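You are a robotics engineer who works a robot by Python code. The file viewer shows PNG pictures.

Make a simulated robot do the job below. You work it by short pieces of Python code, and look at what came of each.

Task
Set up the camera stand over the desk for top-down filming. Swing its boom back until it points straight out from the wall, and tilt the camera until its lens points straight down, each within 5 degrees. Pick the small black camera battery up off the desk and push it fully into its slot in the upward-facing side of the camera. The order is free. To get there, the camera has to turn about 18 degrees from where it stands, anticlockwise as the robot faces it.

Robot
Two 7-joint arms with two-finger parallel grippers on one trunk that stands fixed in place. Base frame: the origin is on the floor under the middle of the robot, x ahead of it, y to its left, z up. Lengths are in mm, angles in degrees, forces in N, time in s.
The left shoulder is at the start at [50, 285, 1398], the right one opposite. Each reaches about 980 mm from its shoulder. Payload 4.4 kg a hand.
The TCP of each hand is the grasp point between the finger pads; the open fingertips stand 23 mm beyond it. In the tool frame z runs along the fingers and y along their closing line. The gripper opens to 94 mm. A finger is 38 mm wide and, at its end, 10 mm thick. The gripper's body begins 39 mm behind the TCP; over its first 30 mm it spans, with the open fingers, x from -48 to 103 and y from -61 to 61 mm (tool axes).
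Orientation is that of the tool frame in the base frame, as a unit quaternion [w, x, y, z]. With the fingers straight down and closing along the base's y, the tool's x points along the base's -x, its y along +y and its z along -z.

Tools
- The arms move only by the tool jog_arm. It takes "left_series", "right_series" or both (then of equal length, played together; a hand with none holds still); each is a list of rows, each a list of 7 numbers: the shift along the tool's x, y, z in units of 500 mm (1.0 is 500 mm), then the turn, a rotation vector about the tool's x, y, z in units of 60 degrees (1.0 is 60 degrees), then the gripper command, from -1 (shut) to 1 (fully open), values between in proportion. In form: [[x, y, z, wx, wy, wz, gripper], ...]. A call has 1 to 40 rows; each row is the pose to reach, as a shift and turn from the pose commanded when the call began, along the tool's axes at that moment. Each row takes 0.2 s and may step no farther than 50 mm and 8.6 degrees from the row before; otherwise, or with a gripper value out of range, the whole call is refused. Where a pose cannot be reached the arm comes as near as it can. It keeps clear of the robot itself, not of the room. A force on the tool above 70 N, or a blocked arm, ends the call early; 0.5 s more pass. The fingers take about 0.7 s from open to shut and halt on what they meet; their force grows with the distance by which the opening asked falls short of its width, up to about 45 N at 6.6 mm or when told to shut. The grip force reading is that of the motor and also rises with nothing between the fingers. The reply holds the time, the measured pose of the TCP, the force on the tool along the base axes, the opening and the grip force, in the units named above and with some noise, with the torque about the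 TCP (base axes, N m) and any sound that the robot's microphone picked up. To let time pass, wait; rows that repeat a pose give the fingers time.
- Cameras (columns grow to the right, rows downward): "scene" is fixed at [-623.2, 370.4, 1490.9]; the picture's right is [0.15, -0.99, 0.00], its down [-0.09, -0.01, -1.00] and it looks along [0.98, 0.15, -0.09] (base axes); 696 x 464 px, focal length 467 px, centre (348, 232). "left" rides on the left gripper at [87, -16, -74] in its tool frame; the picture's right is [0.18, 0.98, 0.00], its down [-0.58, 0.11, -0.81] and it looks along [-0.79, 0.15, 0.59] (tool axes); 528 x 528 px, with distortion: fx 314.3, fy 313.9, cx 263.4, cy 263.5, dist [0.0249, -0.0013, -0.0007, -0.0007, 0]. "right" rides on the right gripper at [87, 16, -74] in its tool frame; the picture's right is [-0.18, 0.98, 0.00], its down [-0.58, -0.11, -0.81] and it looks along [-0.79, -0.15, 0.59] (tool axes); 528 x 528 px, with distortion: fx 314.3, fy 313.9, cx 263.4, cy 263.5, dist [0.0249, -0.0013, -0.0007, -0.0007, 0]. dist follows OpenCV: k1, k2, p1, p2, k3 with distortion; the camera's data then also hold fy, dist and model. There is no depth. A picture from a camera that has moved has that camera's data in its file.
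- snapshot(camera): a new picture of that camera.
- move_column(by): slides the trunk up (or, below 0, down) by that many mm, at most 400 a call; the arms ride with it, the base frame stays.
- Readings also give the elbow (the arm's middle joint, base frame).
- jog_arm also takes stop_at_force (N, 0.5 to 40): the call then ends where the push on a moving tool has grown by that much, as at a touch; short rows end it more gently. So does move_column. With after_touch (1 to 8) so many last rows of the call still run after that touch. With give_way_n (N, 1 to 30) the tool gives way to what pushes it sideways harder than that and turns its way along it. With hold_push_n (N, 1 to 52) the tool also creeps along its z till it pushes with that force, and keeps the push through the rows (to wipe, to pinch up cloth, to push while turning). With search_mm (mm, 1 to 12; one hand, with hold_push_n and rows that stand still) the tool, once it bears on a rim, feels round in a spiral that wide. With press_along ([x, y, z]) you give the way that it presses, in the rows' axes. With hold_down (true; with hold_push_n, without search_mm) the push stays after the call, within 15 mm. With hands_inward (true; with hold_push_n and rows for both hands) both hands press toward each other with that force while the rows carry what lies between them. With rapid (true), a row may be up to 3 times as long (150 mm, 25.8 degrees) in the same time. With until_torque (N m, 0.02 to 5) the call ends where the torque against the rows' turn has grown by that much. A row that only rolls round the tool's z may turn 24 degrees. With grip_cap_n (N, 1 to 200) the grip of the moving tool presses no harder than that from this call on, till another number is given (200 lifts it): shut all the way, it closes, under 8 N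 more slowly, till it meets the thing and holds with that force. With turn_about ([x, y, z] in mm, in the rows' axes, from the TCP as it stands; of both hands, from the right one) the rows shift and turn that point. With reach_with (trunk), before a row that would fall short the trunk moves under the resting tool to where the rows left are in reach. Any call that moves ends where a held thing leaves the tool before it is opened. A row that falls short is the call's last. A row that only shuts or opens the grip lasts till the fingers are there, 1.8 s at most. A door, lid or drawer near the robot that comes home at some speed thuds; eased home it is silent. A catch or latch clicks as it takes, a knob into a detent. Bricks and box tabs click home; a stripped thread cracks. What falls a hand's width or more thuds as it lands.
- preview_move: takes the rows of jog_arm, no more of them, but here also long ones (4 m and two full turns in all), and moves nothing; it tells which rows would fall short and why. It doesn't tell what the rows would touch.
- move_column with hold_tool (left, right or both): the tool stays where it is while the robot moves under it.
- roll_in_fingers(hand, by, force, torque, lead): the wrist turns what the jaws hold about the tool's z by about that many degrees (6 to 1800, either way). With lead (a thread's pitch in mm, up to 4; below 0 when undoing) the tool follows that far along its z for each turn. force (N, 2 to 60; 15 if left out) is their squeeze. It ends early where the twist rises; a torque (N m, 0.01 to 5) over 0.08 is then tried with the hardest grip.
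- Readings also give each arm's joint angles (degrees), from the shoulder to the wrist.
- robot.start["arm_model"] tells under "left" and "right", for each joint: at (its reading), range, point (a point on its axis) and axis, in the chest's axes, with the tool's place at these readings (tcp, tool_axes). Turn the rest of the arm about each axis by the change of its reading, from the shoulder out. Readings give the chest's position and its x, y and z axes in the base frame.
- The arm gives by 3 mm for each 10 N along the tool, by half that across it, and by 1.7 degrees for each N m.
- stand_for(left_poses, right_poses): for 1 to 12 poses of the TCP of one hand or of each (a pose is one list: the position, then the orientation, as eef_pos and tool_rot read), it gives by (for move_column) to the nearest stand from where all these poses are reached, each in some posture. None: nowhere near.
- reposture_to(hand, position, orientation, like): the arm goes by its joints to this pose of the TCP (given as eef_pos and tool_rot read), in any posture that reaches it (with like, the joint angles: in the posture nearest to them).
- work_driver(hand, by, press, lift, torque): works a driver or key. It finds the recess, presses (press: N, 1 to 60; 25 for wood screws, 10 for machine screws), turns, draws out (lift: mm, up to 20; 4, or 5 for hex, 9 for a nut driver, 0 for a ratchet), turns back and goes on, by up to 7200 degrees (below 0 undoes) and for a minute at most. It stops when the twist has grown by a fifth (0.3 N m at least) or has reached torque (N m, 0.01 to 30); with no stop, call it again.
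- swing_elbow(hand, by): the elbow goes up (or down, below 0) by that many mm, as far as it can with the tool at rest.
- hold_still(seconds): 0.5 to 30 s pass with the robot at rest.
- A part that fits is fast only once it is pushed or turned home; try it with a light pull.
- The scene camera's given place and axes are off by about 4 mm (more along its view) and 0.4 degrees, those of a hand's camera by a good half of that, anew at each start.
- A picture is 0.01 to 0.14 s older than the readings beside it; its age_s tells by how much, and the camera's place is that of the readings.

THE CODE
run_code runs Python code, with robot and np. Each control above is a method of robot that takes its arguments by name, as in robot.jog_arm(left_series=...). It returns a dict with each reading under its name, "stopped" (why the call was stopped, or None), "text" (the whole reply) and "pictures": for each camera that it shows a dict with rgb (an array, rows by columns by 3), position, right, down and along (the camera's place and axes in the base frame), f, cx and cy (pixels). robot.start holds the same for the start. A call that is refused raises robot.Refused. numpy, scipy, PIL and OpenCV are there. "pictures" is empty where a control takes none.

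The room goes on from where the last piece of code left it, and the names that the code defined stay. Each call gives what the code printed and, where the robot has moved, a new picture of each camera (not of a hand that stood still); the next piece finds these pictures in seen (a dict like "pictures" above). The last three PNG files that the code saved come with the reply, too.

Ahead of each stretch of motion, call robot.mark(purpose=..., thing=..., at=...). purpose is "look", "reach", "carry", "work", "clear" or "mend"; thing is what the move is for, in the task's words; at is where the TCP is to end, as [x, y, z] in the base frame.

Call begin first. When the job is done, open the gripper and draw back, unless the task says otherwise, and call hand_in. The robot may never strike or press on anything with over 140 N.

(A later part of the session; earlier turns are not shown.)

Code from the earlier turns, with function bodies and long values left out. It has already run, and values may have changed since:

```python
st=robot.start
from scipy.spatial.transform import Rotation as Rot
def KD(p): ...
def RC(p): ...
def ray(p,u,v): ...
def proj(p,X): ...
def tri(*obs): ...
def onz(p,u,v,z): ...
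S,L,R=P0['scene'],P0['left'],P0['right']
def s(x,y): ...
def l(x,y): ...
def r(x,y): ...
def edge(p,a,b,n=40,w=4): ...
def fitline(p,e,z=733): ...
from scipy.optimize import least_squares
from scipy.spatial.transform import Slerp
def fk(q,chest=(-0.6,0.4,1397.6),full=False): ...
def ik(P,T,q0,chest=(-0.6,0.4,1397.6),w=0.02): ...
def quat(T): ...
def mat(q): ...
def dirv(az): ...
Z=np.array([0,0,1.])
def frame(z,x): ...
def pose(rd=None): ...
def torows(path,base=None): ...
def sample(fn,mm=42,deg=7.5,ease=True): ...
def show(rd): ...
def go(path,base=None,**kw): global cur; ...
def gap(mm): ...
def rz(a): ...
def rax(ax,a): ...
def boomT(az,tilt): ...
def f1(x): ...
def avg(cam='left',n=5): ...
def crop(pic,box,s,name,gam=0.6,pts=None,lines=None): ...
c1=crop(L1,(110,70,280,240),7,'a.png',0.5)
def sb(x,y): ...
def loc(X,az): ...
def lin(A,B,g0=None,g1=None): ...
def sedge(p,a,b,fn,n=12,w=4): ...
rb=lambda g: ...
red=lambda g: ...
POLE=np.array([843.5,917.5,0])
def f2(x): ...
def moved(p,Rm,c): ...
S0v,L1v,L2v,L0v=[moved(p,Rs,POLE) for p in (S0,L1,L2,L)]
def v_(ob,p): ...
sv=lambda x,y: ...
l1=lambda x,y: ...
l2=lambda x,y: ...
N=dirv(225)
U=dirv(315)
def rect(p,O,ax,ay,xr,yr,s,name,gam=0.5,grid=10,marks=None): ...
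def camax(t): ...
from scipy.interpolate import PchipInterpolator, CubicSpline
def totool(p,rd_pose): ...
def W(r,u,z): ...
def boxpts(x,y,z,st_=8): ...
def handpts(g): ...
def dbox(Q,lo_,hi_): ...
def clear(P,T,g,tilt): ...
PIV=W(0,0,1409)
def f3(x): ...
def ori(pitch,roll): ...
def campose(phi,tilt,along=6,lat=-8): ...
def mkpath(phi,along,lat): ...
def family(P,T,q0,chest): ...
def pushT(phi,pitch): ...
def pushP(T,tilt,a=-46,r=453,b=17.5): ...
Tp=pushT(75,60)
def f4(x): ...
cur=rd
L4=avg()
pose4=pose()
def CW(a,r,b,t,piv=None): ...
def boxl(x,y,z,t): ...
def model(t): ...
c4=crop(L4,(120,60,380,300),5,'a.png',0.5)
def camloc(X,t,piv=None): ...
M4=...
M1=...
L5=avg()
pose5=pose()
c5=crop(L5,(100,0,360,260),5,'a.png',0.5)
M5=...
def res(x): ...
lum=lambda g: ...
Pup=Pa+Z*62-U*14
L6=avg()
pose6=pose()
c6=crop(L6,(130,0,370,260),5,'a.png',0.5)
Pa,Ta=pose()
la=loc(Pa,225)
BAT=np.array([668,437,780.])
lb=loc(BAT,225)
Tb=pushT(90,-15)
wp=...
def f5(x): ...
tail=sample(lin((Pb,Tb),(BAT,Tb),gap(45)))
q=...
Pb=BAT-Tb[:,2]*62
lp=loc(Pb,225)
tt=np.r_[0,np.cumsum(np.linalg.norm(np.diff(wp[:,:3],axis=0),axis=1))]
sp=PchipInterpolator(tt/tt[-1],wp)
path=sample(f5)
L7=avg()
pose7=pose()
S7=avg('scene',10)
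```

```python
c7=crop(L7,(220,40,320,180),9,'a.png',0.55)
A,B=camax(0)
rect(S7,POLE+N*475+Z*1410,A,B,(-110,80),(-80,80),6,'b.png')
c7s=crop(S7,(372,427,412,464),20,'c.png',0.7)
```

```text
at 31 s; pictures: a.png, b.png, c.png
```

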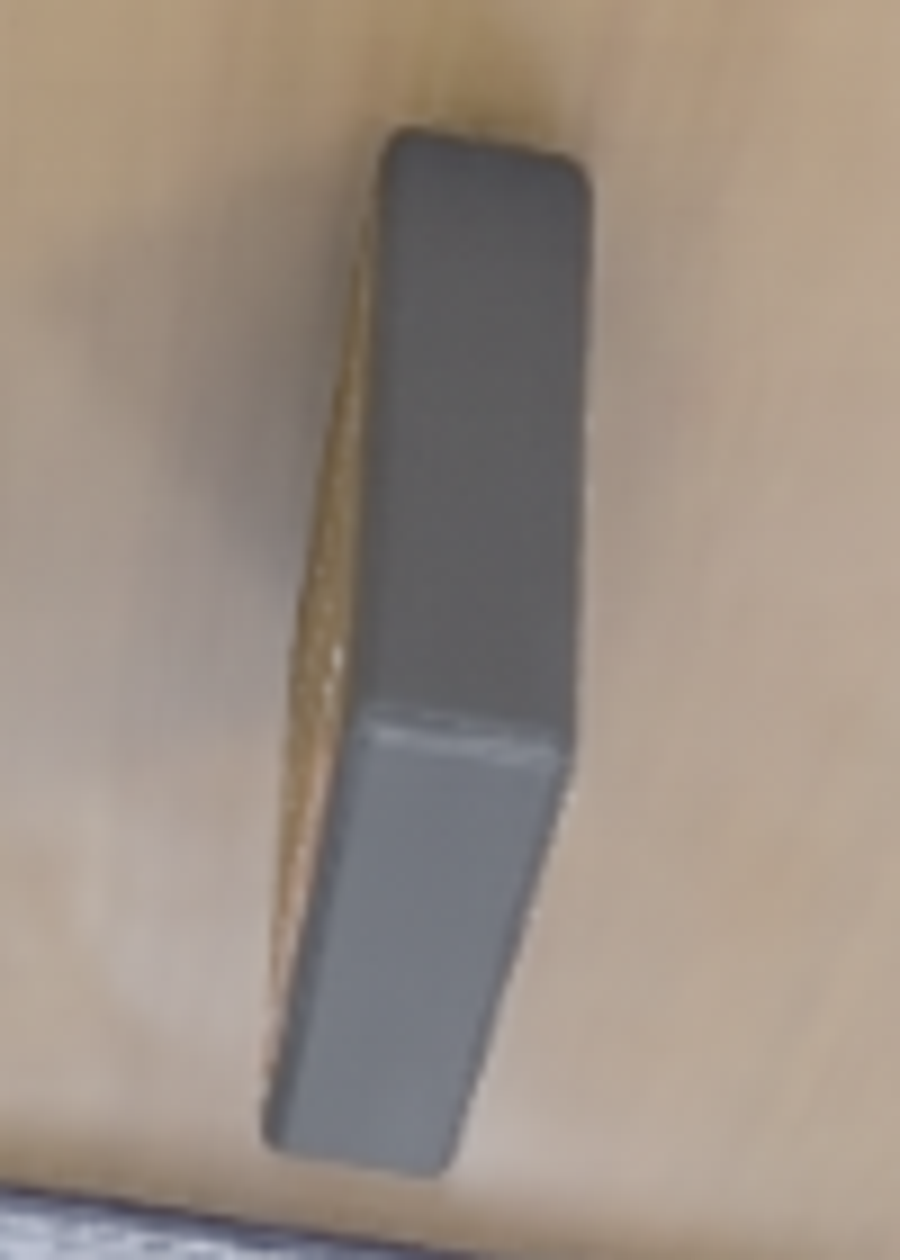

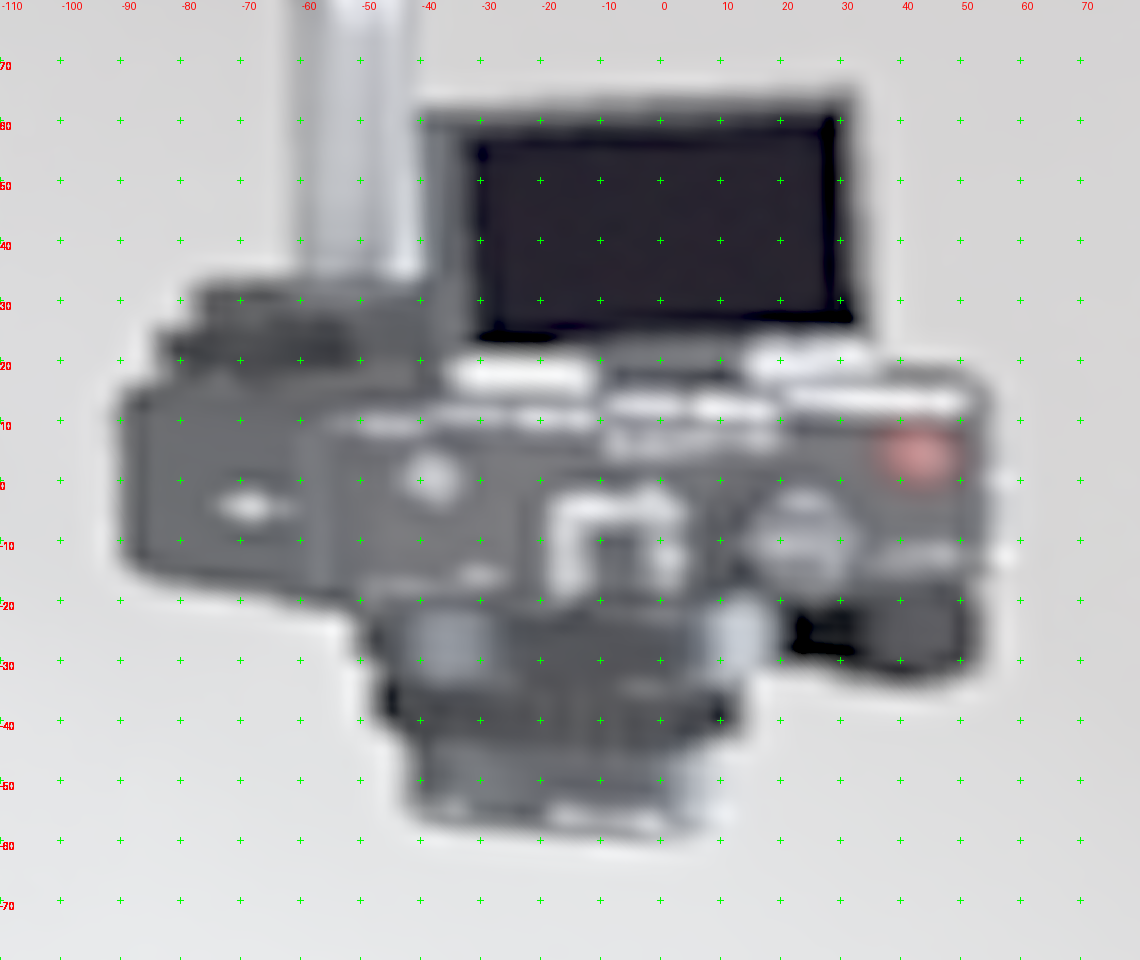

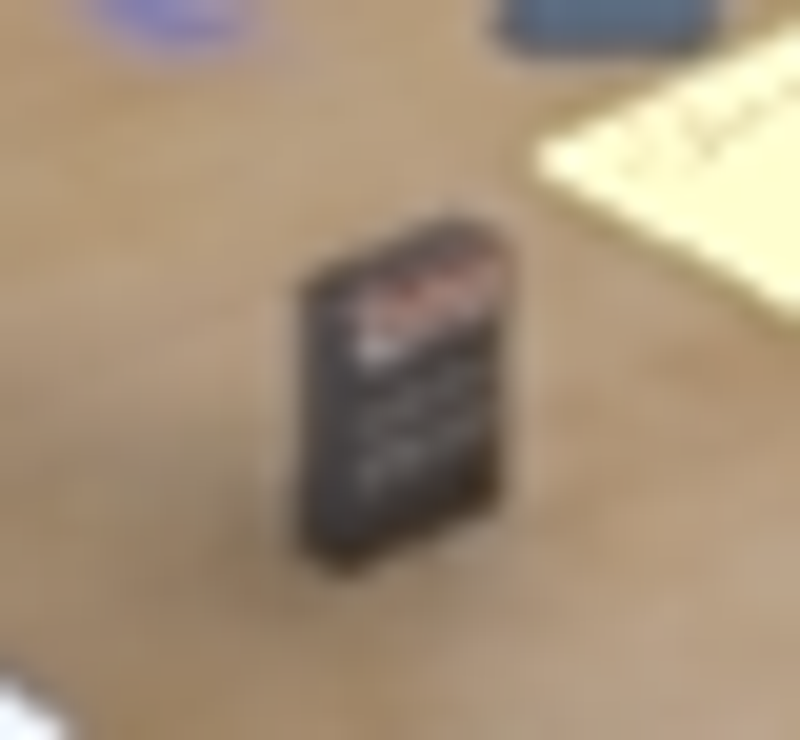

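```python
Bc={'botN':(383,120),'botF':(597,158),'topN':(350,718),'topF':(577,758),'farN':(262,1153),'farF':(450,1183)}
def bcorners(x):
    r0,u0,z0,yaw,w,th,h=x;a=dirv(315+yaw);n=dirv(225+yaw);c=W(r0,u0,z0)
    return {'botN':c+a*w/2+n*th/2,'botF':c+a*w/2-n*th/2,'topN':c+a*w/2+n*th/2+Z*h,'topF':c+a*w/2-n*th/2+Z*h,'farN':c-a*w/2+n*th/2+Z*h,'farF':c-a*w/2-n*th/2+Z*h}
for zd in (728,731,734,737):
    def res(x):
        C=bcorners([x[0],x[1],zd,*x[2:]]);return np.concatenate([proj(L7,C[k])[0]-np.array(c7(*Bc[k])[1:]) for k in Bc])
    r_=least_squares(res,[464,215,0,32,11,47]);print(zd,r_.x,np.abs(r_.fun).max())
# calibrate the scene camera's offset with the fingertips now in its view
Pt,Tt=pose7
tips=[Pt+Tt@np.array([a,b,23]) for a in(-18.5,18.5) for b in (-32.5,-22.5,22.5,32.5)]
crop(S7,(372,395,432,464),16,'c.png',0.7,pts=tips+list(bcorners([r_.x[0],r_.x[1],737,*r_.x[2:]]).values()))
Lt7=totool(L7,pose7)
crop(L7,(140,130,400,320),4,'a.png',0.6,lines=[[Pt+Tt@np.array([a,b,c]) for a,c in((18.5,-20),(18.5,23),(-18.5,23),(-18.5,-20))] for b in(-22.5,22.5)])
```

```text
728 [466.11 204.88   0.66  35.6  -12.3   44.85] 0.5170696671121959
731 [465.76 207.29   0.66  34.94 -12.08  44.02] 0.5170676530923402
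734 [465.42 209.7    0.66  34.28 -11.85  43.19] 0.5170692225623839
737 [465.07 212.12   0.66  33.62 -11.62  42.36] 0.5170681433817208
at 31 s; pictures: c.png, a.png
```

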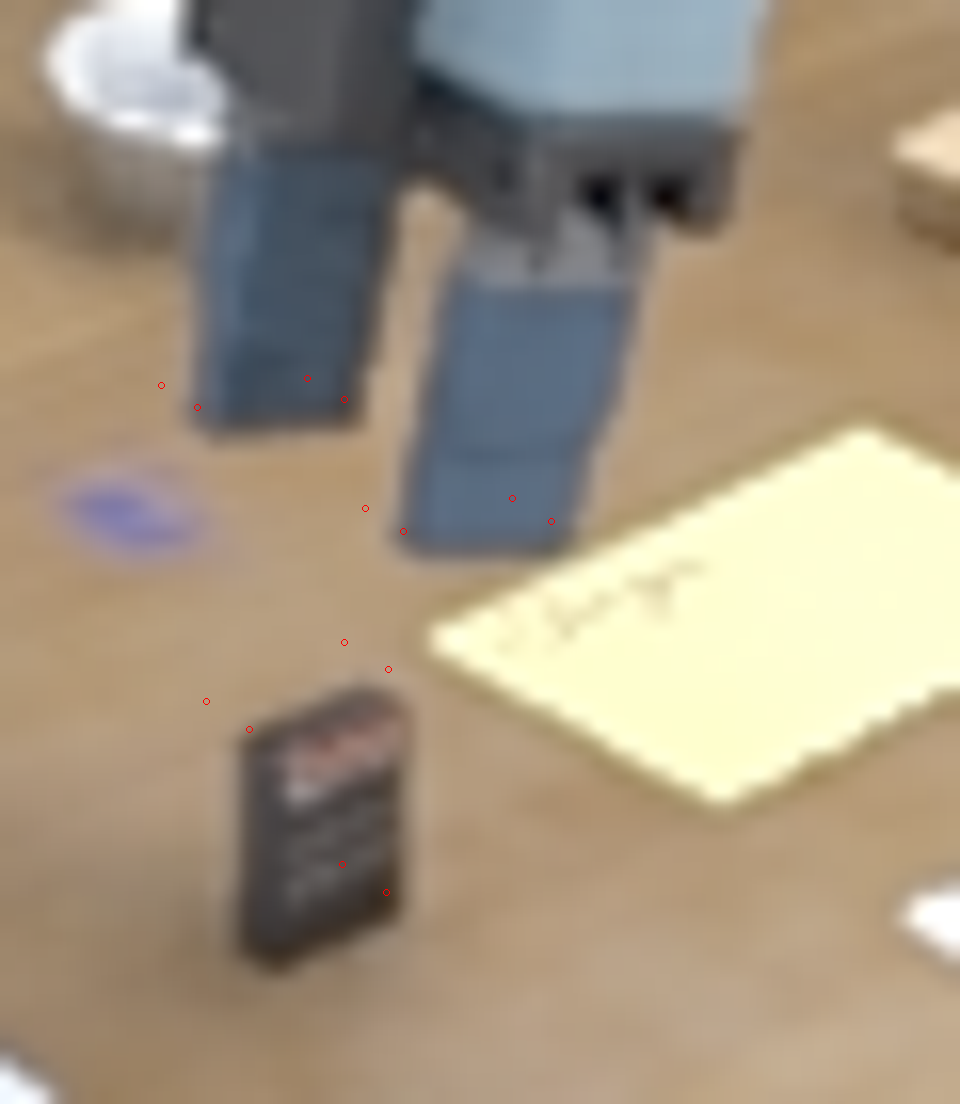

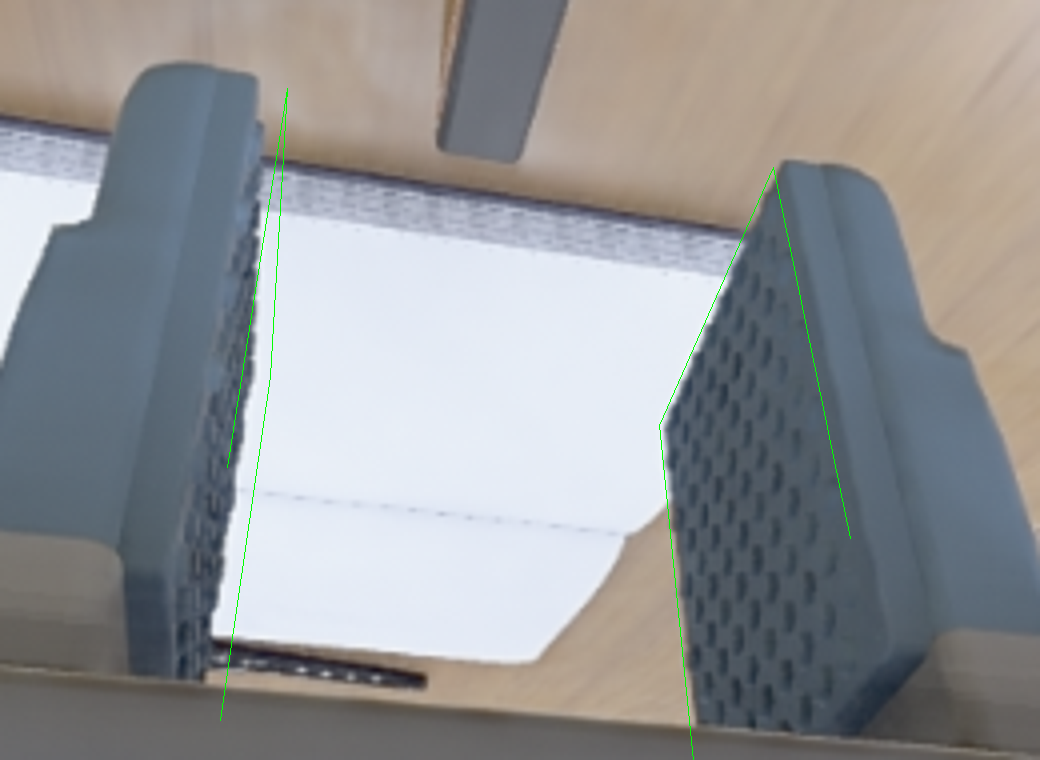

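```python
Tg=rz(0.6)@Tb;Pg=W(465,214.5,783)
path=sample(lin(pose(),(Pg,Tg),gap(45),gap(32)),mm=25)+[(Pg,Tg,-1)]
print(robot.preview_move(left_series=torows(path))['text'])
robot.mark(purpose="reach",thing="camera battery",at=Pg.tolist())
rd=go(path,grip_cap_n=30)
L8=avg();pose8=pose();print(loc(pose8[0],225),np.degrees(Rot.from_matrix(pose8[1].T@Tg).as_rotvec()))
c8=crop(L8,(210,60,330,260),6,'a.png',0.55)
```

```text
every row is in reach
{'stopped': None, 'time_s': 33.7, 'left_eef_pos': [667.7, 437.4, 784.5], 'left_tool_rot': [-0.047, 0.918, -0.376, -0.122], 'left_wrist_force': [0.2, -1.3, 0.3], 'left_torque': [-0.03, 0.0, 0.0], 'left_finger_gap': 11.0, 'left_gripper_force': 30.0, 'left_joint angles': [46.8, 21.3, -57.4, 29.9, -132.2, 74.5, -36.0], 'left_elbow': [347.5, 420.5, 1134.8], "left joints allow a turn about the tool's z of": [140.0, -210.0], 'chest position': [-0.9, 0.8, 1396.5]}
["left joints allow a turn about the tool's z of: [140.0, -210.0]"]
[463.79 215.17 784.5 ] [ 0.27  0.01 -0.18]
at 34 s; pictures: scene, left, a.png
```

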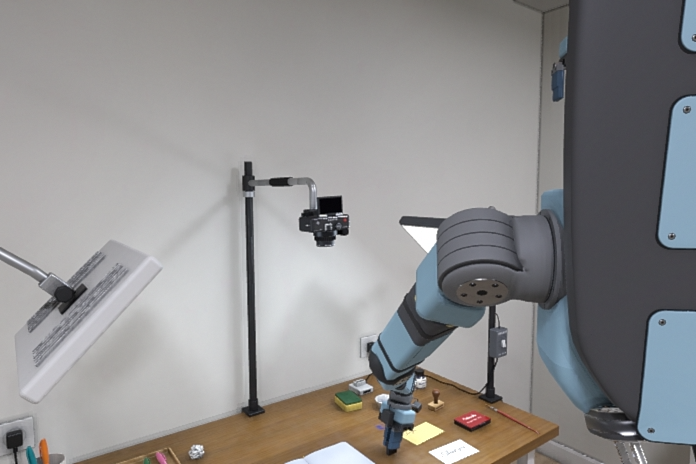

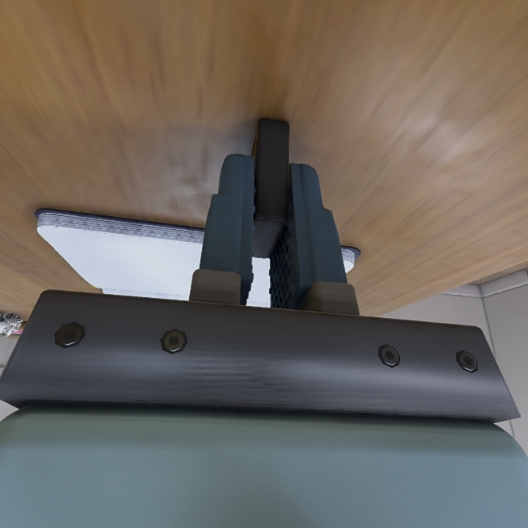

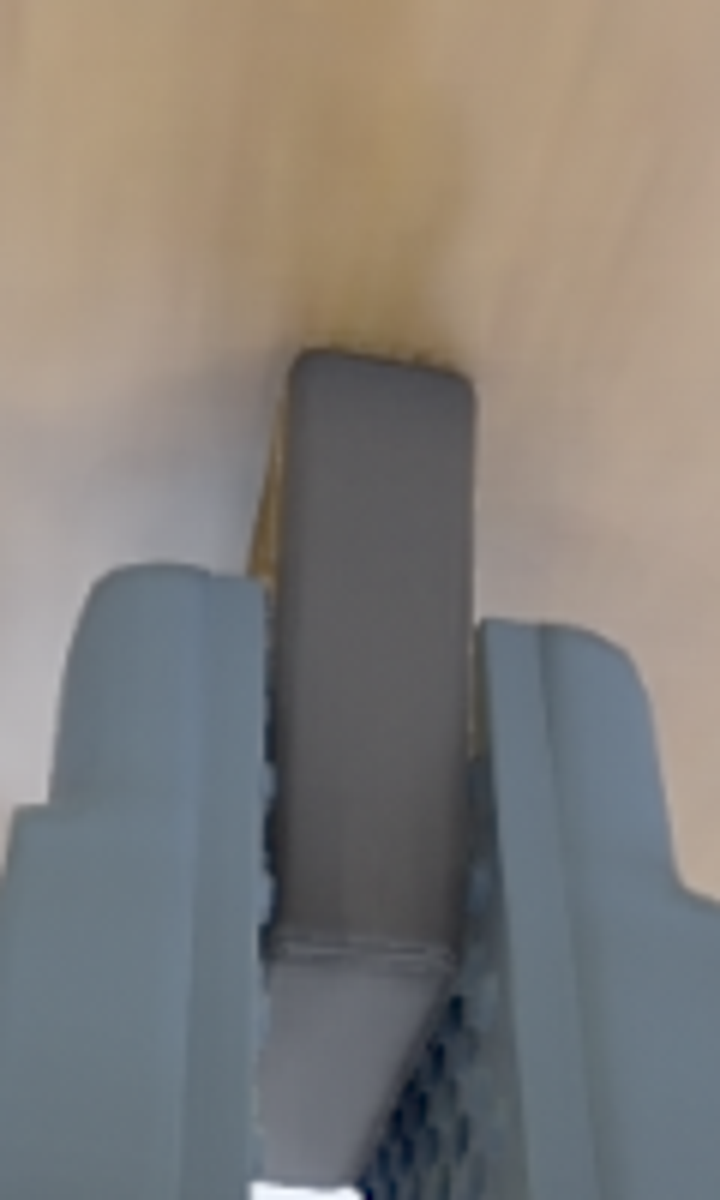

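```python
Bc8={'botN':(289,342),'botF':(480,374),'topN':(268,940),'topF':(460,968)}
def res(x):
    C=bcorners(x[:7]);y=x[:7].copy();y[0]+=x[7];C8=bcorners(y)
    return np.concatenate([proj(L7,C[k])[0]-np.array(c7(*Bc[k])[1:]) for k in Bc]+[proj(L8,C8[k])[0]-np.array(c8(*Bc8[k])[1:]) for k in Bc8])
r_=least_squares(res,[464,211,735,0,34,-11.5,43,0]);print(r_.x,r_.fun)
xb=r_.x
def boxlines(c,a,n,b,w,th,h):
    P=lambda i,j,k:c+a*i*w/2+n*j*th/2+b*k*h
    ls=[[P(i,j,k) for i,j in((-1,-1),(1,-1),(1,1),(-1,1),(-1,-1))] for k in(0,1)]
    return ls+[[P(i,j,0),P(i,j,1)] for i in(-1,1) for j in(-1,1)]
crop(L8,(210,100,330,270),7,'a.png',0.55,lines=boxlines(W(xb[0]+xb[7],xb[1],xb[2]),dirv(315+xb[3]),dirv(225+xb[3]),Z,*xb[4:7]))
# slot bundle fit
M6={'rimLB':(553,548),'rimRB':(674,249),'rimRF':(819,320),'rimLF':(699,624),'botLB':(546,603),'botLF':(684,670),'cardRB':(466,890),'cardRF':(532,917),'scrR':(1144,425)}
names=list(M4)
views=[(L1v,{k:c1(*M1[k])[1:] for k in M1},0),(L4,{k:c4(*M4[k])[1:] for k in M4},0),(L5,{k:c5(*M5[k])[1:] for k in M5},1),(L6,{k:c6(*M6[k])[1:] for k in M6},1)]
def pts(g):
    a0,a1,r0,r1,bt,bb,ca,c0,c1_,cb,s0,s1,sr,sb_=g
    return {'rimLB':(a0,r0,bt),'rimRB':(a1,r0,bt),'rimRF':(a1,r1,bt),'rimLF':(a0,r1,bt),'botLB':(a0,r0,bb),'botLF':(a0,r1,bb),'cardRB':(ca,c0,cb),'cardRF':(ca,c1_,cb),'scrL':(s0,sr,sb_),'scrR':(s1,sr,sb_)}
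def res(x):
    G=pts(x[:14]);pu,pz,t0,t1=x[14:18];out=[]
    for i,(p,ob,k) in enumerate(views):
        off=x[18+3*i:21+3*i]
        for n_ in ob:
            X=CW(*G[n_],(t0,t1)[k],PIV+U*pu+Z*pz)+off
            out+=list((proj(p,X)[0]-np.array(ob[n_]))/(0.5 if n_[:3]!='scr' else 1.5))
    return np.r_[out,x[18:]/1.0,pu/2,pz/4,(t0-17.8)/.5]
r_=least_squares(res,[17,59,421,440,35,20,-23,426,435,28,-35,37,478,67,0,0,18,-3]+[0]*12,loss='soft_l1');xs=r_.x
print(xs[:14],xs[14:18],xs[18:],np.abs(r_.fun).max())
PIV2=PIV+U*xs[14]+Z*xs[15]
SLOT=CW((xs[0]+xs[1])/2,(xs[2]+xs[3])/2,xs[4],xs[17],PIV2);print(loc(SLOT,225))
```

```text
[464.9  213.38 738.09   0.59  33.06 -11.47  42.49  -0.36] [ 0.61 -0.73 -0.14 -0.19 -0.36  0.32 -0.08  0.31 -0.01  0.09  0.09 -0.07  1.55  0.36 -0.59  0.41 -1.47 -0.18  0.59 -0.35]
[ 16.43  57.8  420.76 440.07  36.68  23.46 -23.78 425.68 434.53  31.66 -35.64  38.22 476.59  70.34] [-0.71  1.25 17.79 -2.88] [ 0.33 -0.61 -0.54 -1.72  0.4   0.05  0.18  0.68  0.59  0.26 -0.31 -0.02] 2.3491406553197294
[ 430.41   34.51 1448.75]
at 34 s; pictures: a.png
```

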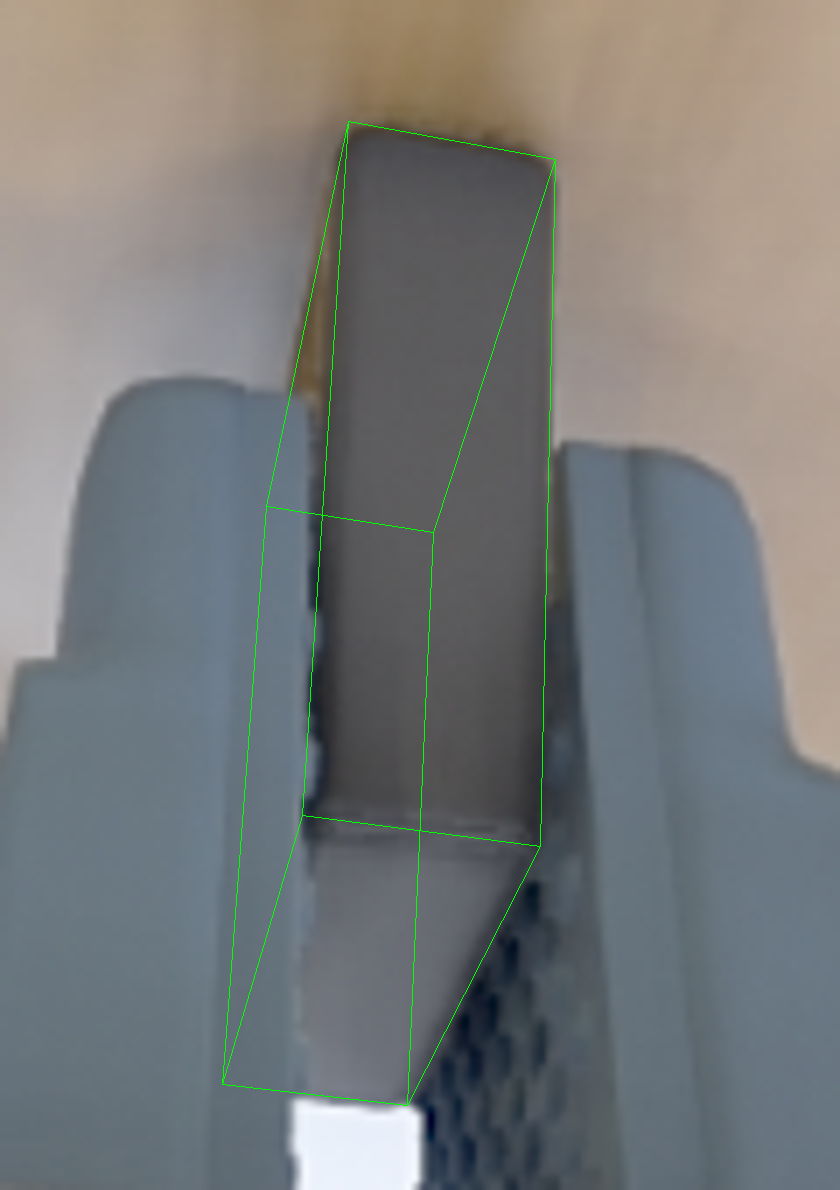

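```python
P8,T8=pose8
# battery frame in the tool frame
Bb=W(xb[0]+xb[7],xb[1],xb[2]);RB=np.c_[dirv(315+xb[3]),dirv(45+xb[3]),Z]
b_in=T8.T@(Bb-P8);RB_in=T8.T@RB
print(b_in,RB_in)
ts=xs[17];A,B=camax(ts);RS=np.c_[A,-N,B]
Ti=RS@RB_in.T
# keep the closing line exactly along the boom
Ti=pushT(90,-15-ts);print(np.degrees(Rot.from_matrix(Ti.T@RS@RB_in.T).as_rotvec()))
def insP(h):return SLOT+B*h-Ti@b_in
Ppre=insP(16);lp=loc(Ppre,225);print(lp,loc(insP(-13.3),225))
Pa,Ta=pose();la=loc(Pa,225)
wp=np.array([[*la,0],[la[0]+5,la[1],la[2]+70,0],[520,200,1150,.3],[505,175,1440,.7],[455,110,1530,.95],[*lp,1]])
tt=np.r_[0,np.cumsum(np.linalg.norm(np.diff(wp[:,:3],axis=0),axis=1))];sp=PchipInterpolator(tt/tt[-1],wp)
sl=Slerp([0,1],Rot.from_matrix([Ta,Ti]))
def f6(x):
    w=sp(x);return W(*w[:3]),sl(np.clip(w[3],0,1)).as_matrix(),-1
path=sample(f6)
tail=[(insP(h),Ti,-1) for h in (5,-5,-16)]
BODY=np.vstack([boxpts((-32,32),(-50,50),(-100,-39)),boxpts((-48,-30),(-16,16),(-85,-39)),boxpts((70,105),(-35,5),(-95,-55)),boxpts((-55,55),(-55,55),(-220,-100))])
PIVsave=PIV
q=np.array(cur['left_joint angles'])
for P,T,g in (path+tail)[:45]:
    q,e=ik(P,T,q);c_=clear(P,T,gap(11),-3);k=min(c_,key=c_.get);print(loc(P,225).round(),q.round(),round(e,1),k,c_[k],c_['boom'],loc(fk(q,full=True)[2][3],225).round())
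print(len(path),robot.preview_move(left_series=torows(path+tail))['text'])
```

```text
[10.29  0.48 45.29] [[ 0.97 -0.   -0.26]
 [-0.   -1.    0.01]
 [-0.26 -0.   -0.97]]
[-0.28 -0.01  0.18]
[ 429.94   33.16 1511.17] [ 429.94   34.63 1481.91]
[465. 215. 799.] [  46.   23.  -57.   35. -132.   77.  -34.] 0.0 lens 363 463 [ 695.  -15. 1136.]
[467. 215. 830.] [  46.   27.  -57.   44. -132.   82.  -31.] 0.0 lens 335 436 [ 684.  -41. 1141.]
[471. 215. 871.] [  46.   31.  -56.   53. -131.   87.  -28.] 0.0 lens 299 400 [ 672.  -66. 1150.]
[477. 214. 912.] [  46.   34.  -55.   61. -130.   92.  -25.] 0.0 lens 265 367 [ 663.  -86. 1160.]
[486. 213. 952.] [  47.   37.  -54.   68. -128.   97.  -23.] 0.0 lens 232 334 [ 655. -103. 1170.]
[495. 211. 992.] [  47.   40.  -53.   74. -127.  101.  -20.] 0.0 lens 202 304 [ 649. -116. 1180.]
[ 505.  208. 1032.] [  48.   42.  -52.   79. -125.  105.  -18.] 0.0 lens 176 276 [ 642. -127. 1191.]
[ 513.  205. 1072.] [  50.   43.  -50.   84. -123.  109.  -16.] 0.0 lens 155 250 [ 637. -134. 1202.]
[ 518.  202. 1113.] [  51.   44.  -49.   87. -121.  113.  -15.] 0.0 lens 141 229 [ 631. -138. 1214.]
[ 520.  200. 1154.] [  56.   47.  -51.   90. -116.  115.  -13.] 0.0 lens 127 212 [ 619. -142. 1240.]
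[ 520.  197. 1196.] [  64.   49.  -58.   91. -109.  115.  -11.] 0.0 lens 115 199 [ 606. -147. 1279.]
[ 519.  195. 1237.] [  71.   51.  -64.   91. -103.  115.   -9.] 0.0 lens 104 187 [ 597. -151. 1318.]
[ 517.  193. 1278.] [ 80.  53. -70.  91. -98. 115.  -9.] 0.0 lens 102 175 [ 592. -154. 1357.]
[ 515.  190. 1319.] [ 89.  53. -77.  90. -93. 115.  -9.] 0.0 lens 96 164 [ 590. -157. 1395.]
[ 513.  186. 1360.] [ 97.  54. -84.  89. -88. 115.  -9.] 0.0 body 92 159 [ 592. -160. 1433.]
[ 509.  181. 1401.] [106.  53. -91.  87. -83. 115. -11.] 0.0 body 90 154 [ 597. -162. 1471.]
[ 505.  175. 1441.] [115.  52. -98.  85. -79. 115. -13.] 0.0 body 94 154 [ 606. -165. 1508.]
[ 493.  161. 1478.] [ 122.   52. -106.   81.  -76.  115.  -17.] 0.0 body 86 141 [ 617. -171. 1541.]
[ 476.  141. 1510.] [ 129.   51. -113.   78.  -73.  115.  -22.] 0.0 rim 77 125 [ 629. -180. 1567.]
[ 456.  112. 1530.] [ 134.   51. -118.   75.  -73.  115.  -28.] 0.0 screen 65 92 [ 639. -193. 1582.]
[ 441.   74. 1527.] [ 137.   55. -121.   75.  -74.  115.  -31.] 0.0 screen 36 52 [ 643. -220. 1577.]
[ 433.   46. 1518.] [ 138.   58. -122.   77.  -76.  115.  -33.] 0.0 boom 24 24 [ 645. -242. 1566.]
[ 430.   33. 1511.] [ 138.   60. -123.   77.  -77.  115.  -34.] 0.0 boom 13 13 [ 646. -252. 1560.]
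[ 430.   34. 1500.] [ 138.   60. -123.   78.  -77.  114.  -33.] 0.0 boom 13 13 [ 645. -254. 1556.]
[ 430.   34. 1490.] [ 137.   61. -123.   79.  -77.  113.  -33.] 0.0 boom 12 12 [ 644. -256. 1552.]
[ 430.   35. 1479.] [ 137.   61. -124.   80.  -78.  112.  -32.] 0.0 boom 6 6 [ 643. -258. 1548.]
23 every row is in reach
at 34 s; pictures: scene
```

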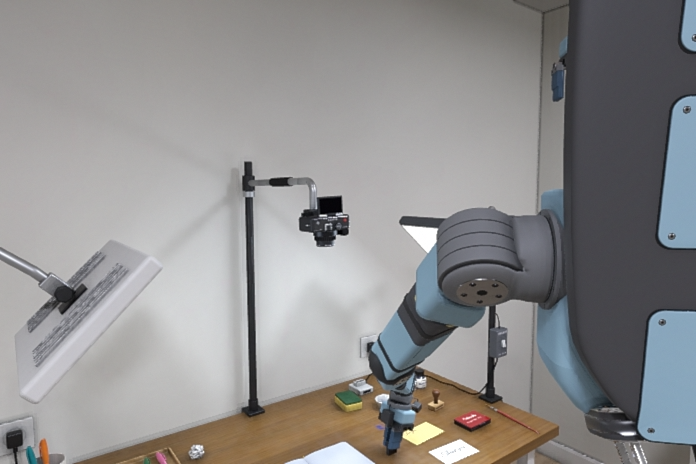

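```python
wp=np.array([[*la,0],[la[0]+6,la[1],la[2]+70,0],[555,200,1150,.3],[560,175,1430,.7],[480,115,1540,.95],[*lp,1]])
tt=np.r_[0,np.cumsum(np.linalg.norm(np.diff(wp[:,:3],axis=0),axis=1))];sp=PchipInterpolator(tt/tt[-1],wp)
path=sample(f6,mm=38)
q=np.array(cur['left_joint angles']);mins=[]
for P,T,g in path:
    q,e=ik(P,T,q);J=fk(q,full=True)[2];seg=np.array([loc(J[3]+(J[5]-J[3])*t,225) for t in np.linspace(0,1,30)])
    mins.append(round(dbox(seg,(380,-60,1345),(482,62,1485)).min()))
print(mins)
pv=robot.preview_move(left_series=torows(path+tail))['text'];print(len(path),pv)
if pv.startswith('every'):
    robot.mark(purpose="carry",thing="camera battery",at=Ppre.tolist())
    rd=go(path)
    L9=avg();pose9=pose();print(loc(pose9[0],225),lp,np.degrees(Rot.from_matrix(pose9[1].T@Ti).as_rotvec()))
```

```text
[297, 286, 270, 255, 238, 220, 202, 184, 167, 150, 128, 106, 94, 91, 90, 90, 91, 98, 115, 134, 153, 170, 180, 174, 162, 151, 145]
27 every row is in reach
{'stopped': None, 'time_s': 39.7, 'left_eef_pos': [558.7, 585.6, 1509.2], 'left_tool_rot': [-0.044, 0.919, -0.378, -0.097], 'left_wrist_force': [-0.2, 0.2, -0.4], 'left_torque': [-0.02, 0.02, 0.0], 'left_finger_gap': 11.0, 'left_gripper_force': 29.9, 'left_joint angles': [139.1, 60.0, -123.7, 79.0, -76.7, 114.7, -32.6], 'left_elbow': [205.8, 637.5, 1562.4], "left joints allow a turn about the tool's z of": [140.0, -200.0], 'chest position': [-0.8, 0.9, 1396.1]}
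["left joints allow a turn about the tool's z of: [140.0, -200.0]"]
[ 436.07   33.3  1509.2 ] [ 429.94   33.16 1511.17] [-0.37  0.11  0.32]
at 40 s; pictures: scene, left
```

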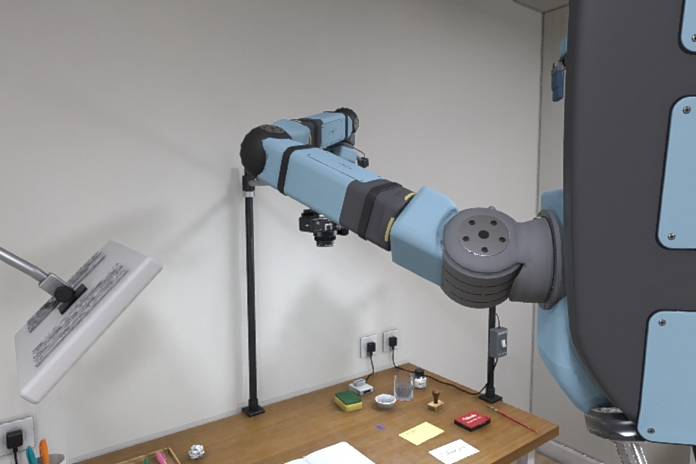

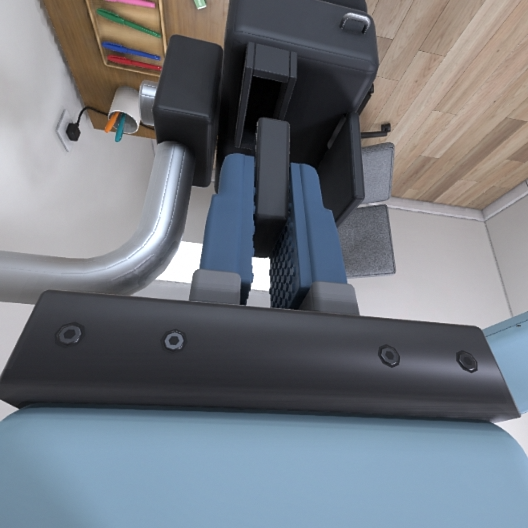

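```python
c9=crop(L9,(215,25,325,185),8,'a.png',0.55)
P9,T9=pose9
rim=boxlines(SLOT-B*13.3,A,N,B,xs[1]-xs[0],xs[3]-xs[2],13.3)
bt=T9@RB_in
crop(L9,(215,25,325,185),8,'b.png',0.55,lines=rim+boxlines(P9+T9@b_in,bt[:,0],bt[:,1],bt[:,2],*xb[4:7]))
```

```text
at 40 s; pictures: a.png, b.png
```

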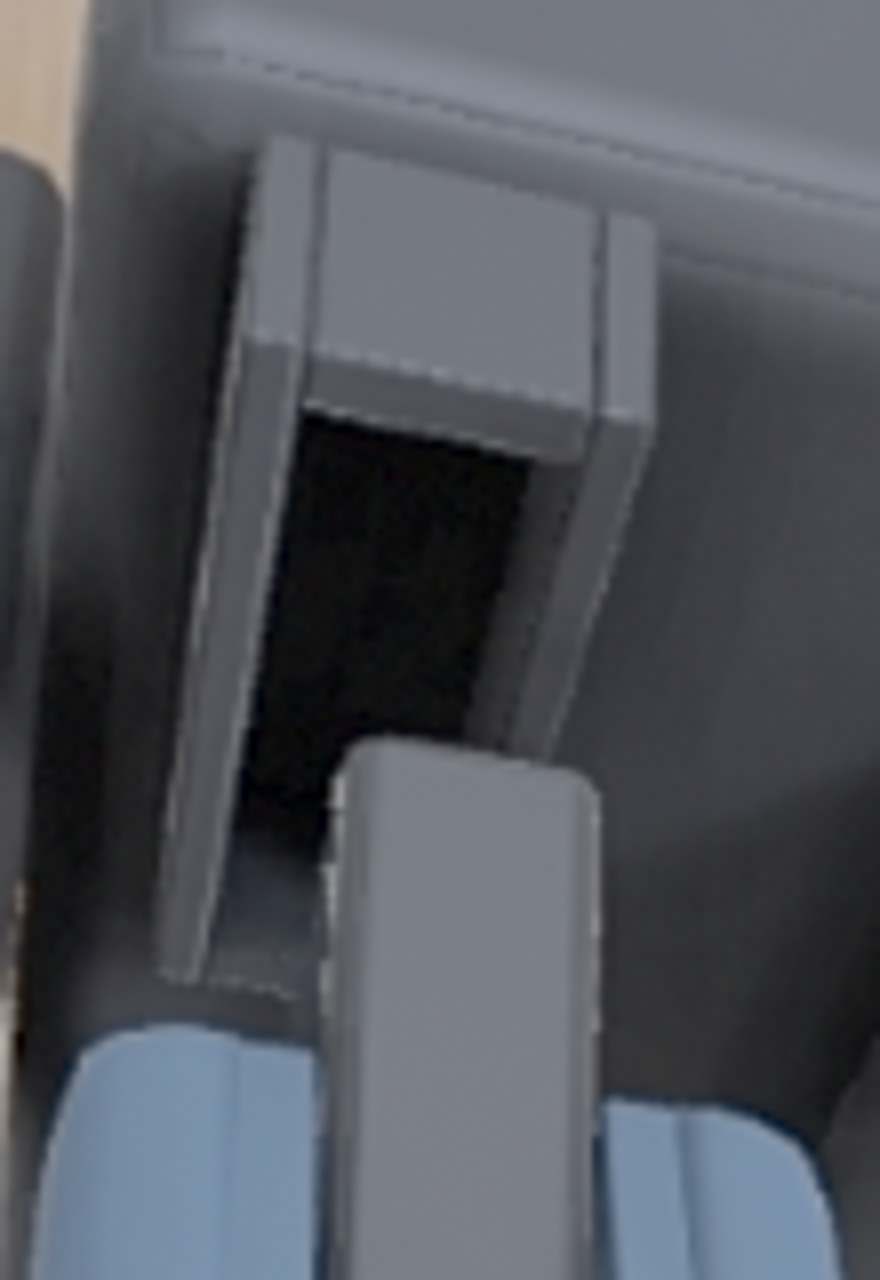

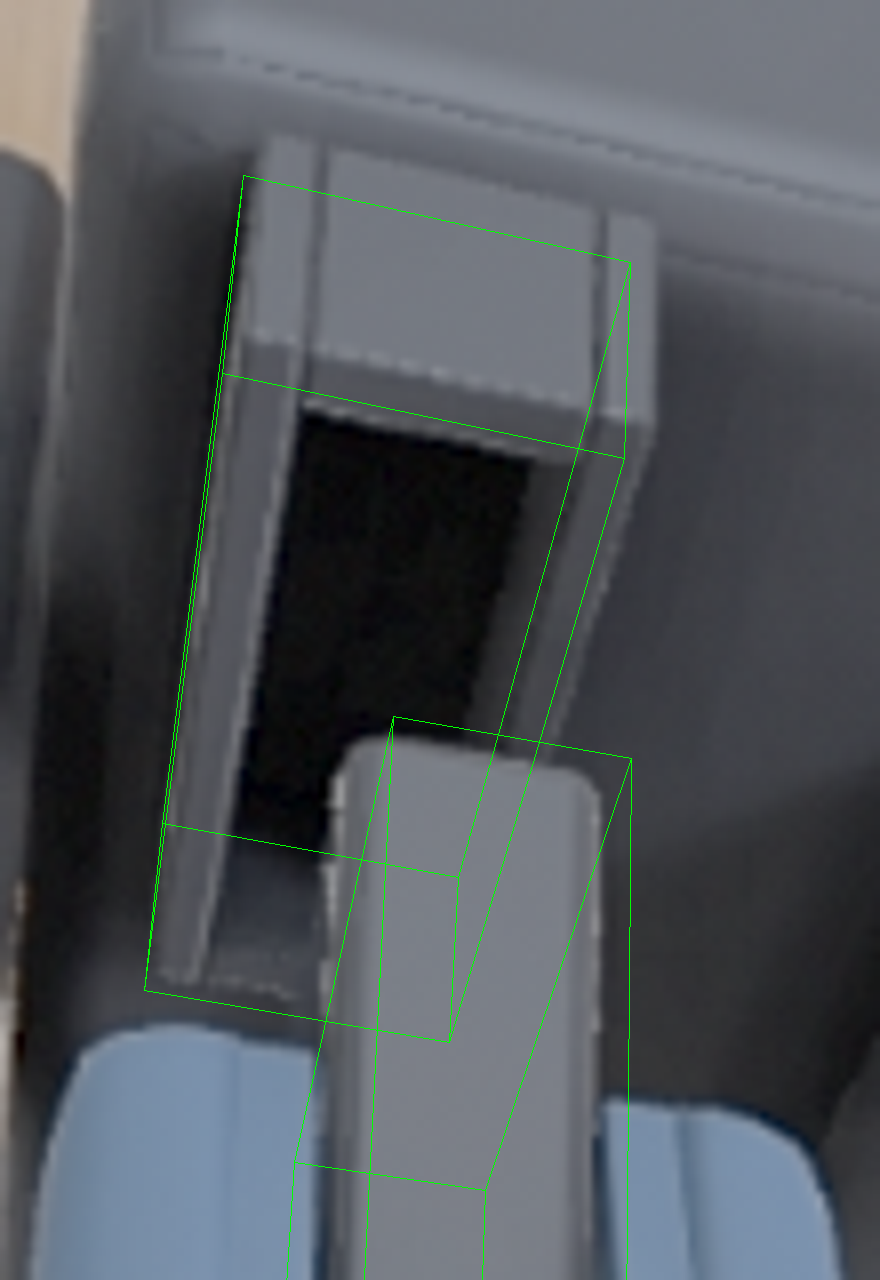

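```python
for nm,p,ps in (('L',L,pose(st)),('L4',L4,pose4),('L5',L5,pose5),('L6',L6,pose6),('L7',L7,pose7),('L8',L8,pose8),('L9',L9,pose9)):
    t_=totool(p,ps);print(nm,t_['position'],np.array(t_['along'])*100,np.array(t_['right'])*100)
for i in range(6):
    r1=robot.snapshot(camera='left');p=r1['pictures']['left'];print(p['position'],np.array(p['along'])*1000,[k for k in r1 if k!='pictures'] if i==0 else '',r1.get('left_eef_pos'))
print(r1['text'])
```

```text
L [ 88.4 -17.1 -72.9] [-79.3   14.74  59.11] [18.29 98.32  0.01]
L4 [ 86.9  -15.82 -73.2 ] [-79.27  14.8   59.14] [18.58 98.26  0.3 ]
L5 [ 87.37 -16.17 -74.43] [-79.24  14.7   59.2 ] [18.55 98.26  0.43]
L6 [ 86.9  -15.74 -73.37] [-79.28  14.79  59.11] [18.27 98.31 -0.09]
L7 [ 86.93 -16.86 -74.42] [-79.22  14.93  59.17] [18.48 98.28 -0.06]
L8 [ 88.23 -15.17 -73.65] [-79.09  14.88  59.35] [18.7  98.24  0.29]
L9 [ 87.32 -16.96 -74.15] [-79.2   14.82  59.22] [18.26 98.32 -0.17]
[ 642.1  526.2 1563.3] [-740.8  530.4 -412.1] ['stopped', 'text', 'taken'] None
[ 642.1  526.2 1563.3] [-740.8  530.4 -412.1]  None
[ 642.1  526.2 1563.3] [-740.8  530.4 -412.1]  None
[ 642.1  526.2 1563.3] [-740.8  530.4 -412.1]  None
[ 642.1  526.2 1563.3] [-740.8  530.4 -412.1]  None
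[ 642.1  526.2 1563.3] [-740.8  530.4 -412.1]  None
taken
at 40 s; pictures: none, as the robot has not moved
```

```python
lum=lambda g:g.mean(2)**.5
def E_(c,a,b,fn=lum,n=8,w=2.5):return sedge(c(*a)[0],c(*a)[1:],c(*b)[1:],fn,n,w)
c8f=crop(L8,(210,100,330,270),7,'a.png',0.55)
rbn=lambda g:(g[...,0]-g[...,2])/(g.sum(2)+30)
ed=[(7,E_(c7,(425,130),(555,153)),('a',1,0)),(7,E_(c7,(594,230),(578,720)),('z',1,1)),(7,E_(c7,(565,810),(462,1140)),('l',1,1)),(7,E_(c7,(295,1154),(425,1177)),('a',-1,1)),
    (8,E_(c8f,(375,128),(525,153)),('a',1,0)),(8,E_(c8f,(554,200),(552,420)),('z',1,1)),(8,E_(c8f,(312,1100),(395,1107)),('a',-1,1))]
def ln_dist(o,d,p0,a):
    n=np.cross(a,d);return abs((o-p0)@n)/np.linalg.norm(n)
def resb(x,rho,th):
    r0,u0,z0,yaw,w,h,dr=x;a=dirv(315+yaw);n=dirv(225+yaw);out=[]
    for v,e,(k,i,j) in ed:
        c=W(r0+(dr if v==8 else 0),u0,z0);p=L7 if v==7 else L8
        if k=='a':p0=c+a*i*(w/2-rho)+Z*(rho if j==0 else h-rho);ax=n
        if k=='z':p0=c+a*i*(w/2-rho)+n*j*(th/2-rho);ax=Z
        if k=='l':p0=c+n*i*(th/2-rho)+Z*(h-rho);ax=a
        for u,v_2 in e:
            o,d=ray(p,u,v_2);out.append(ln_dist(o,d,p0,ax)-rho)
    return out
for rho in (1.0,1.5,2.0):
    r_=least_squares(resb,[464.9,213.4,738,.6,33.5,42.5,0],args=(rho,11.3));print(rho,r_.x,np.std(r_.fun))
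    if rho==1.5:xb2=r_.x
# slot: joint fit of all views with a common hand-eye offset
M9={'rimRB':(243,330),'rimRF':(652,420),'rimLB':(157,975),'botRB':(262,133),'botRF':(657,220)}
views=[(L1v,{k:c1(*M1[k])[1:] for k in M1},0),(L4,{k:c4(*M4[k])[1:] for k in M4},0),(L5,{k:c5(*M5[k])[1:] for k in M5},1),(L6,{k:c6(*M6[k])[1:] for k in M6},1),(L9,{k:c9(*M9[k])[1:] for k in M9},1)]
def res(x):
    G=pts(x[:14]);G['botRB']=(x[1],x[2],x[5]);G['botRF']=(x[1],x[3],x[5]);pu,pz,t0,t1=x[14:18];he=x[18:21];hr=x[21:24];out=[]
    for i,(p,ob,k) in enumerate(views):
        off=x[24+3*i:27+3*i];Rc=RC(p);Rn=Rot.from_rotvec(np.radians(hr)).as_matrix()@Rc
        pp=dict(p);pp['position']=p['position']+Rc.T@he;pp['right'],pp['down'],pp['along']=Rn
        for n_ in ob:
            X=CW(*G[n_],(t0,t1)[k],PIV+U*pu+Z*pz)+off;X=POLE+rz(x[39])@(X-POLE)-(rz(x[39])@(N*430)-N*430)
            out+=list((proj(pp,X)[0]-np.array(ob[n_]))/(0.5 if n_[:3]!='scr' else 1.5))
    return np.r_[out,x[24:39]/np.repeat([1.5,.7,.4,.2,.2],3),he/2,hr/.25,pu/2,pz/4,(t0-17.8)/.5,x[39]/1]
r_=least_squares(res,list(xs[:18])+[0]*22,loss='soft_l1');x2=r_.x
print(x2[:14],x2[14:18],'he',x2[18:24],x2[24:],np.abs(r_.fun).max())
dims=(x2[1]-x2[0],x2[3]-x2[2],x2[4]-x2[5]);print(dims)
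# slot in L9 alone, with these sizes
def res9(y):
    A,B=camax(y[3]);Rz_=rz(y[4]);c=W(*y[:3]);w,t_,h=dims
    G={'rimRB':(1,-1,0),'rimRF':(1,1,0),'rimLB':(-1,-1,0),'botRB':(1,-1,1),'botRF':(1,1,1)}
    return np.r_[np.concatenate([proj(L9,c+Rz_@(A*i*w/2+N*j*t_/2-B*k*h))[0]-np.array(c9(*M9[n_])[1:]) for n_,(i,j,k) in G.items()])/.4,(y[3]-x2[17])/.5,y[4]/.7]
r_=least_squares(res9,[430,35,1449,-3,0]);print(r_.x,r_.fun);y9=r_.x
S2=CW((x2[0]+x2[1])/2,(x2[2]+x2[3])/2,x2[4],x2[17],PIV+U*x2[14]+Z*x2[15])+x2[36:39]
Rc=RC(L9);Rn=Rot.from_rotvec(np.radians(x2[21:24])).as_matrix()@Rc
S2n=L9['position']+Rc.T@Rn@(S2-L9['position']-Rc.T@x2[18:21]);print('slot true',loc(S2,225),'as the nominal camera sees it',loc(S2n,225))
bc=RC(L8)@(W(xb2[0]+xb2[6],xb2[1],xb2[2])-L8['position']);RBc=RC(L8)@np.c_[dirv(315+xb2[3]),dirv(45+xb2[3]),Z]
print('battery bottom now',loc(L9['position']+RC(L9).T@bc,225),np.degrees(Rot.from_matrix(np.c_[U,-N,Z].T@RC(L9).T@RBc).as_rotvec()))
```

```text
1.0 [464.98 213.11 736.3   -0.4   31.69  45.13  -0.09] 0.12096534159540241
1.5 [465.06 213.04 736.11  -0.39  32.03  45.39  -0.08] 0.12020493526977374
2.0 [465.14 212.97 735.91  -0.38  32.37  45.66  -0.07] 0.11945071427983252
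[ 17.18  58.45 420.68 439.83  34.14  21.03 -22.79 425.53 434.28  29.25 -34.89  38.5  475.89  67.69] [-0.85  2.81 17.99 -2.46] he [-0.8  -1.78  2.6   0.13 -0.02 -0.25] [ 0.61 -0.49 -0.99 -0.84  0.03 -0.05  0.31  0.99  0.06  0.1   0.09 -0.02 -0.15 -0.3   0.03 -0.21] 2.4665179002465965
(np.float64(41.265723447022154), np.float64(19.157579264808987), np.float64(13.111111857303001))
[ 430.94   37.88 1450.53   -2.55    0.04] [-0.28  0.23  0.23 -0.55 -0.05 -0.06  0.09 -0.15  0.01  0.53 -0.18  0.05]
slot true [ 430.58   35.58 1447.58] as the nominal camera sees it [ 430.79   37.55 1450.03]
battery bottom now [ 435.07   32.61 1461.61] [ 0.44 -2.74 -0.83]
at 40 s; pictures: a.png
```

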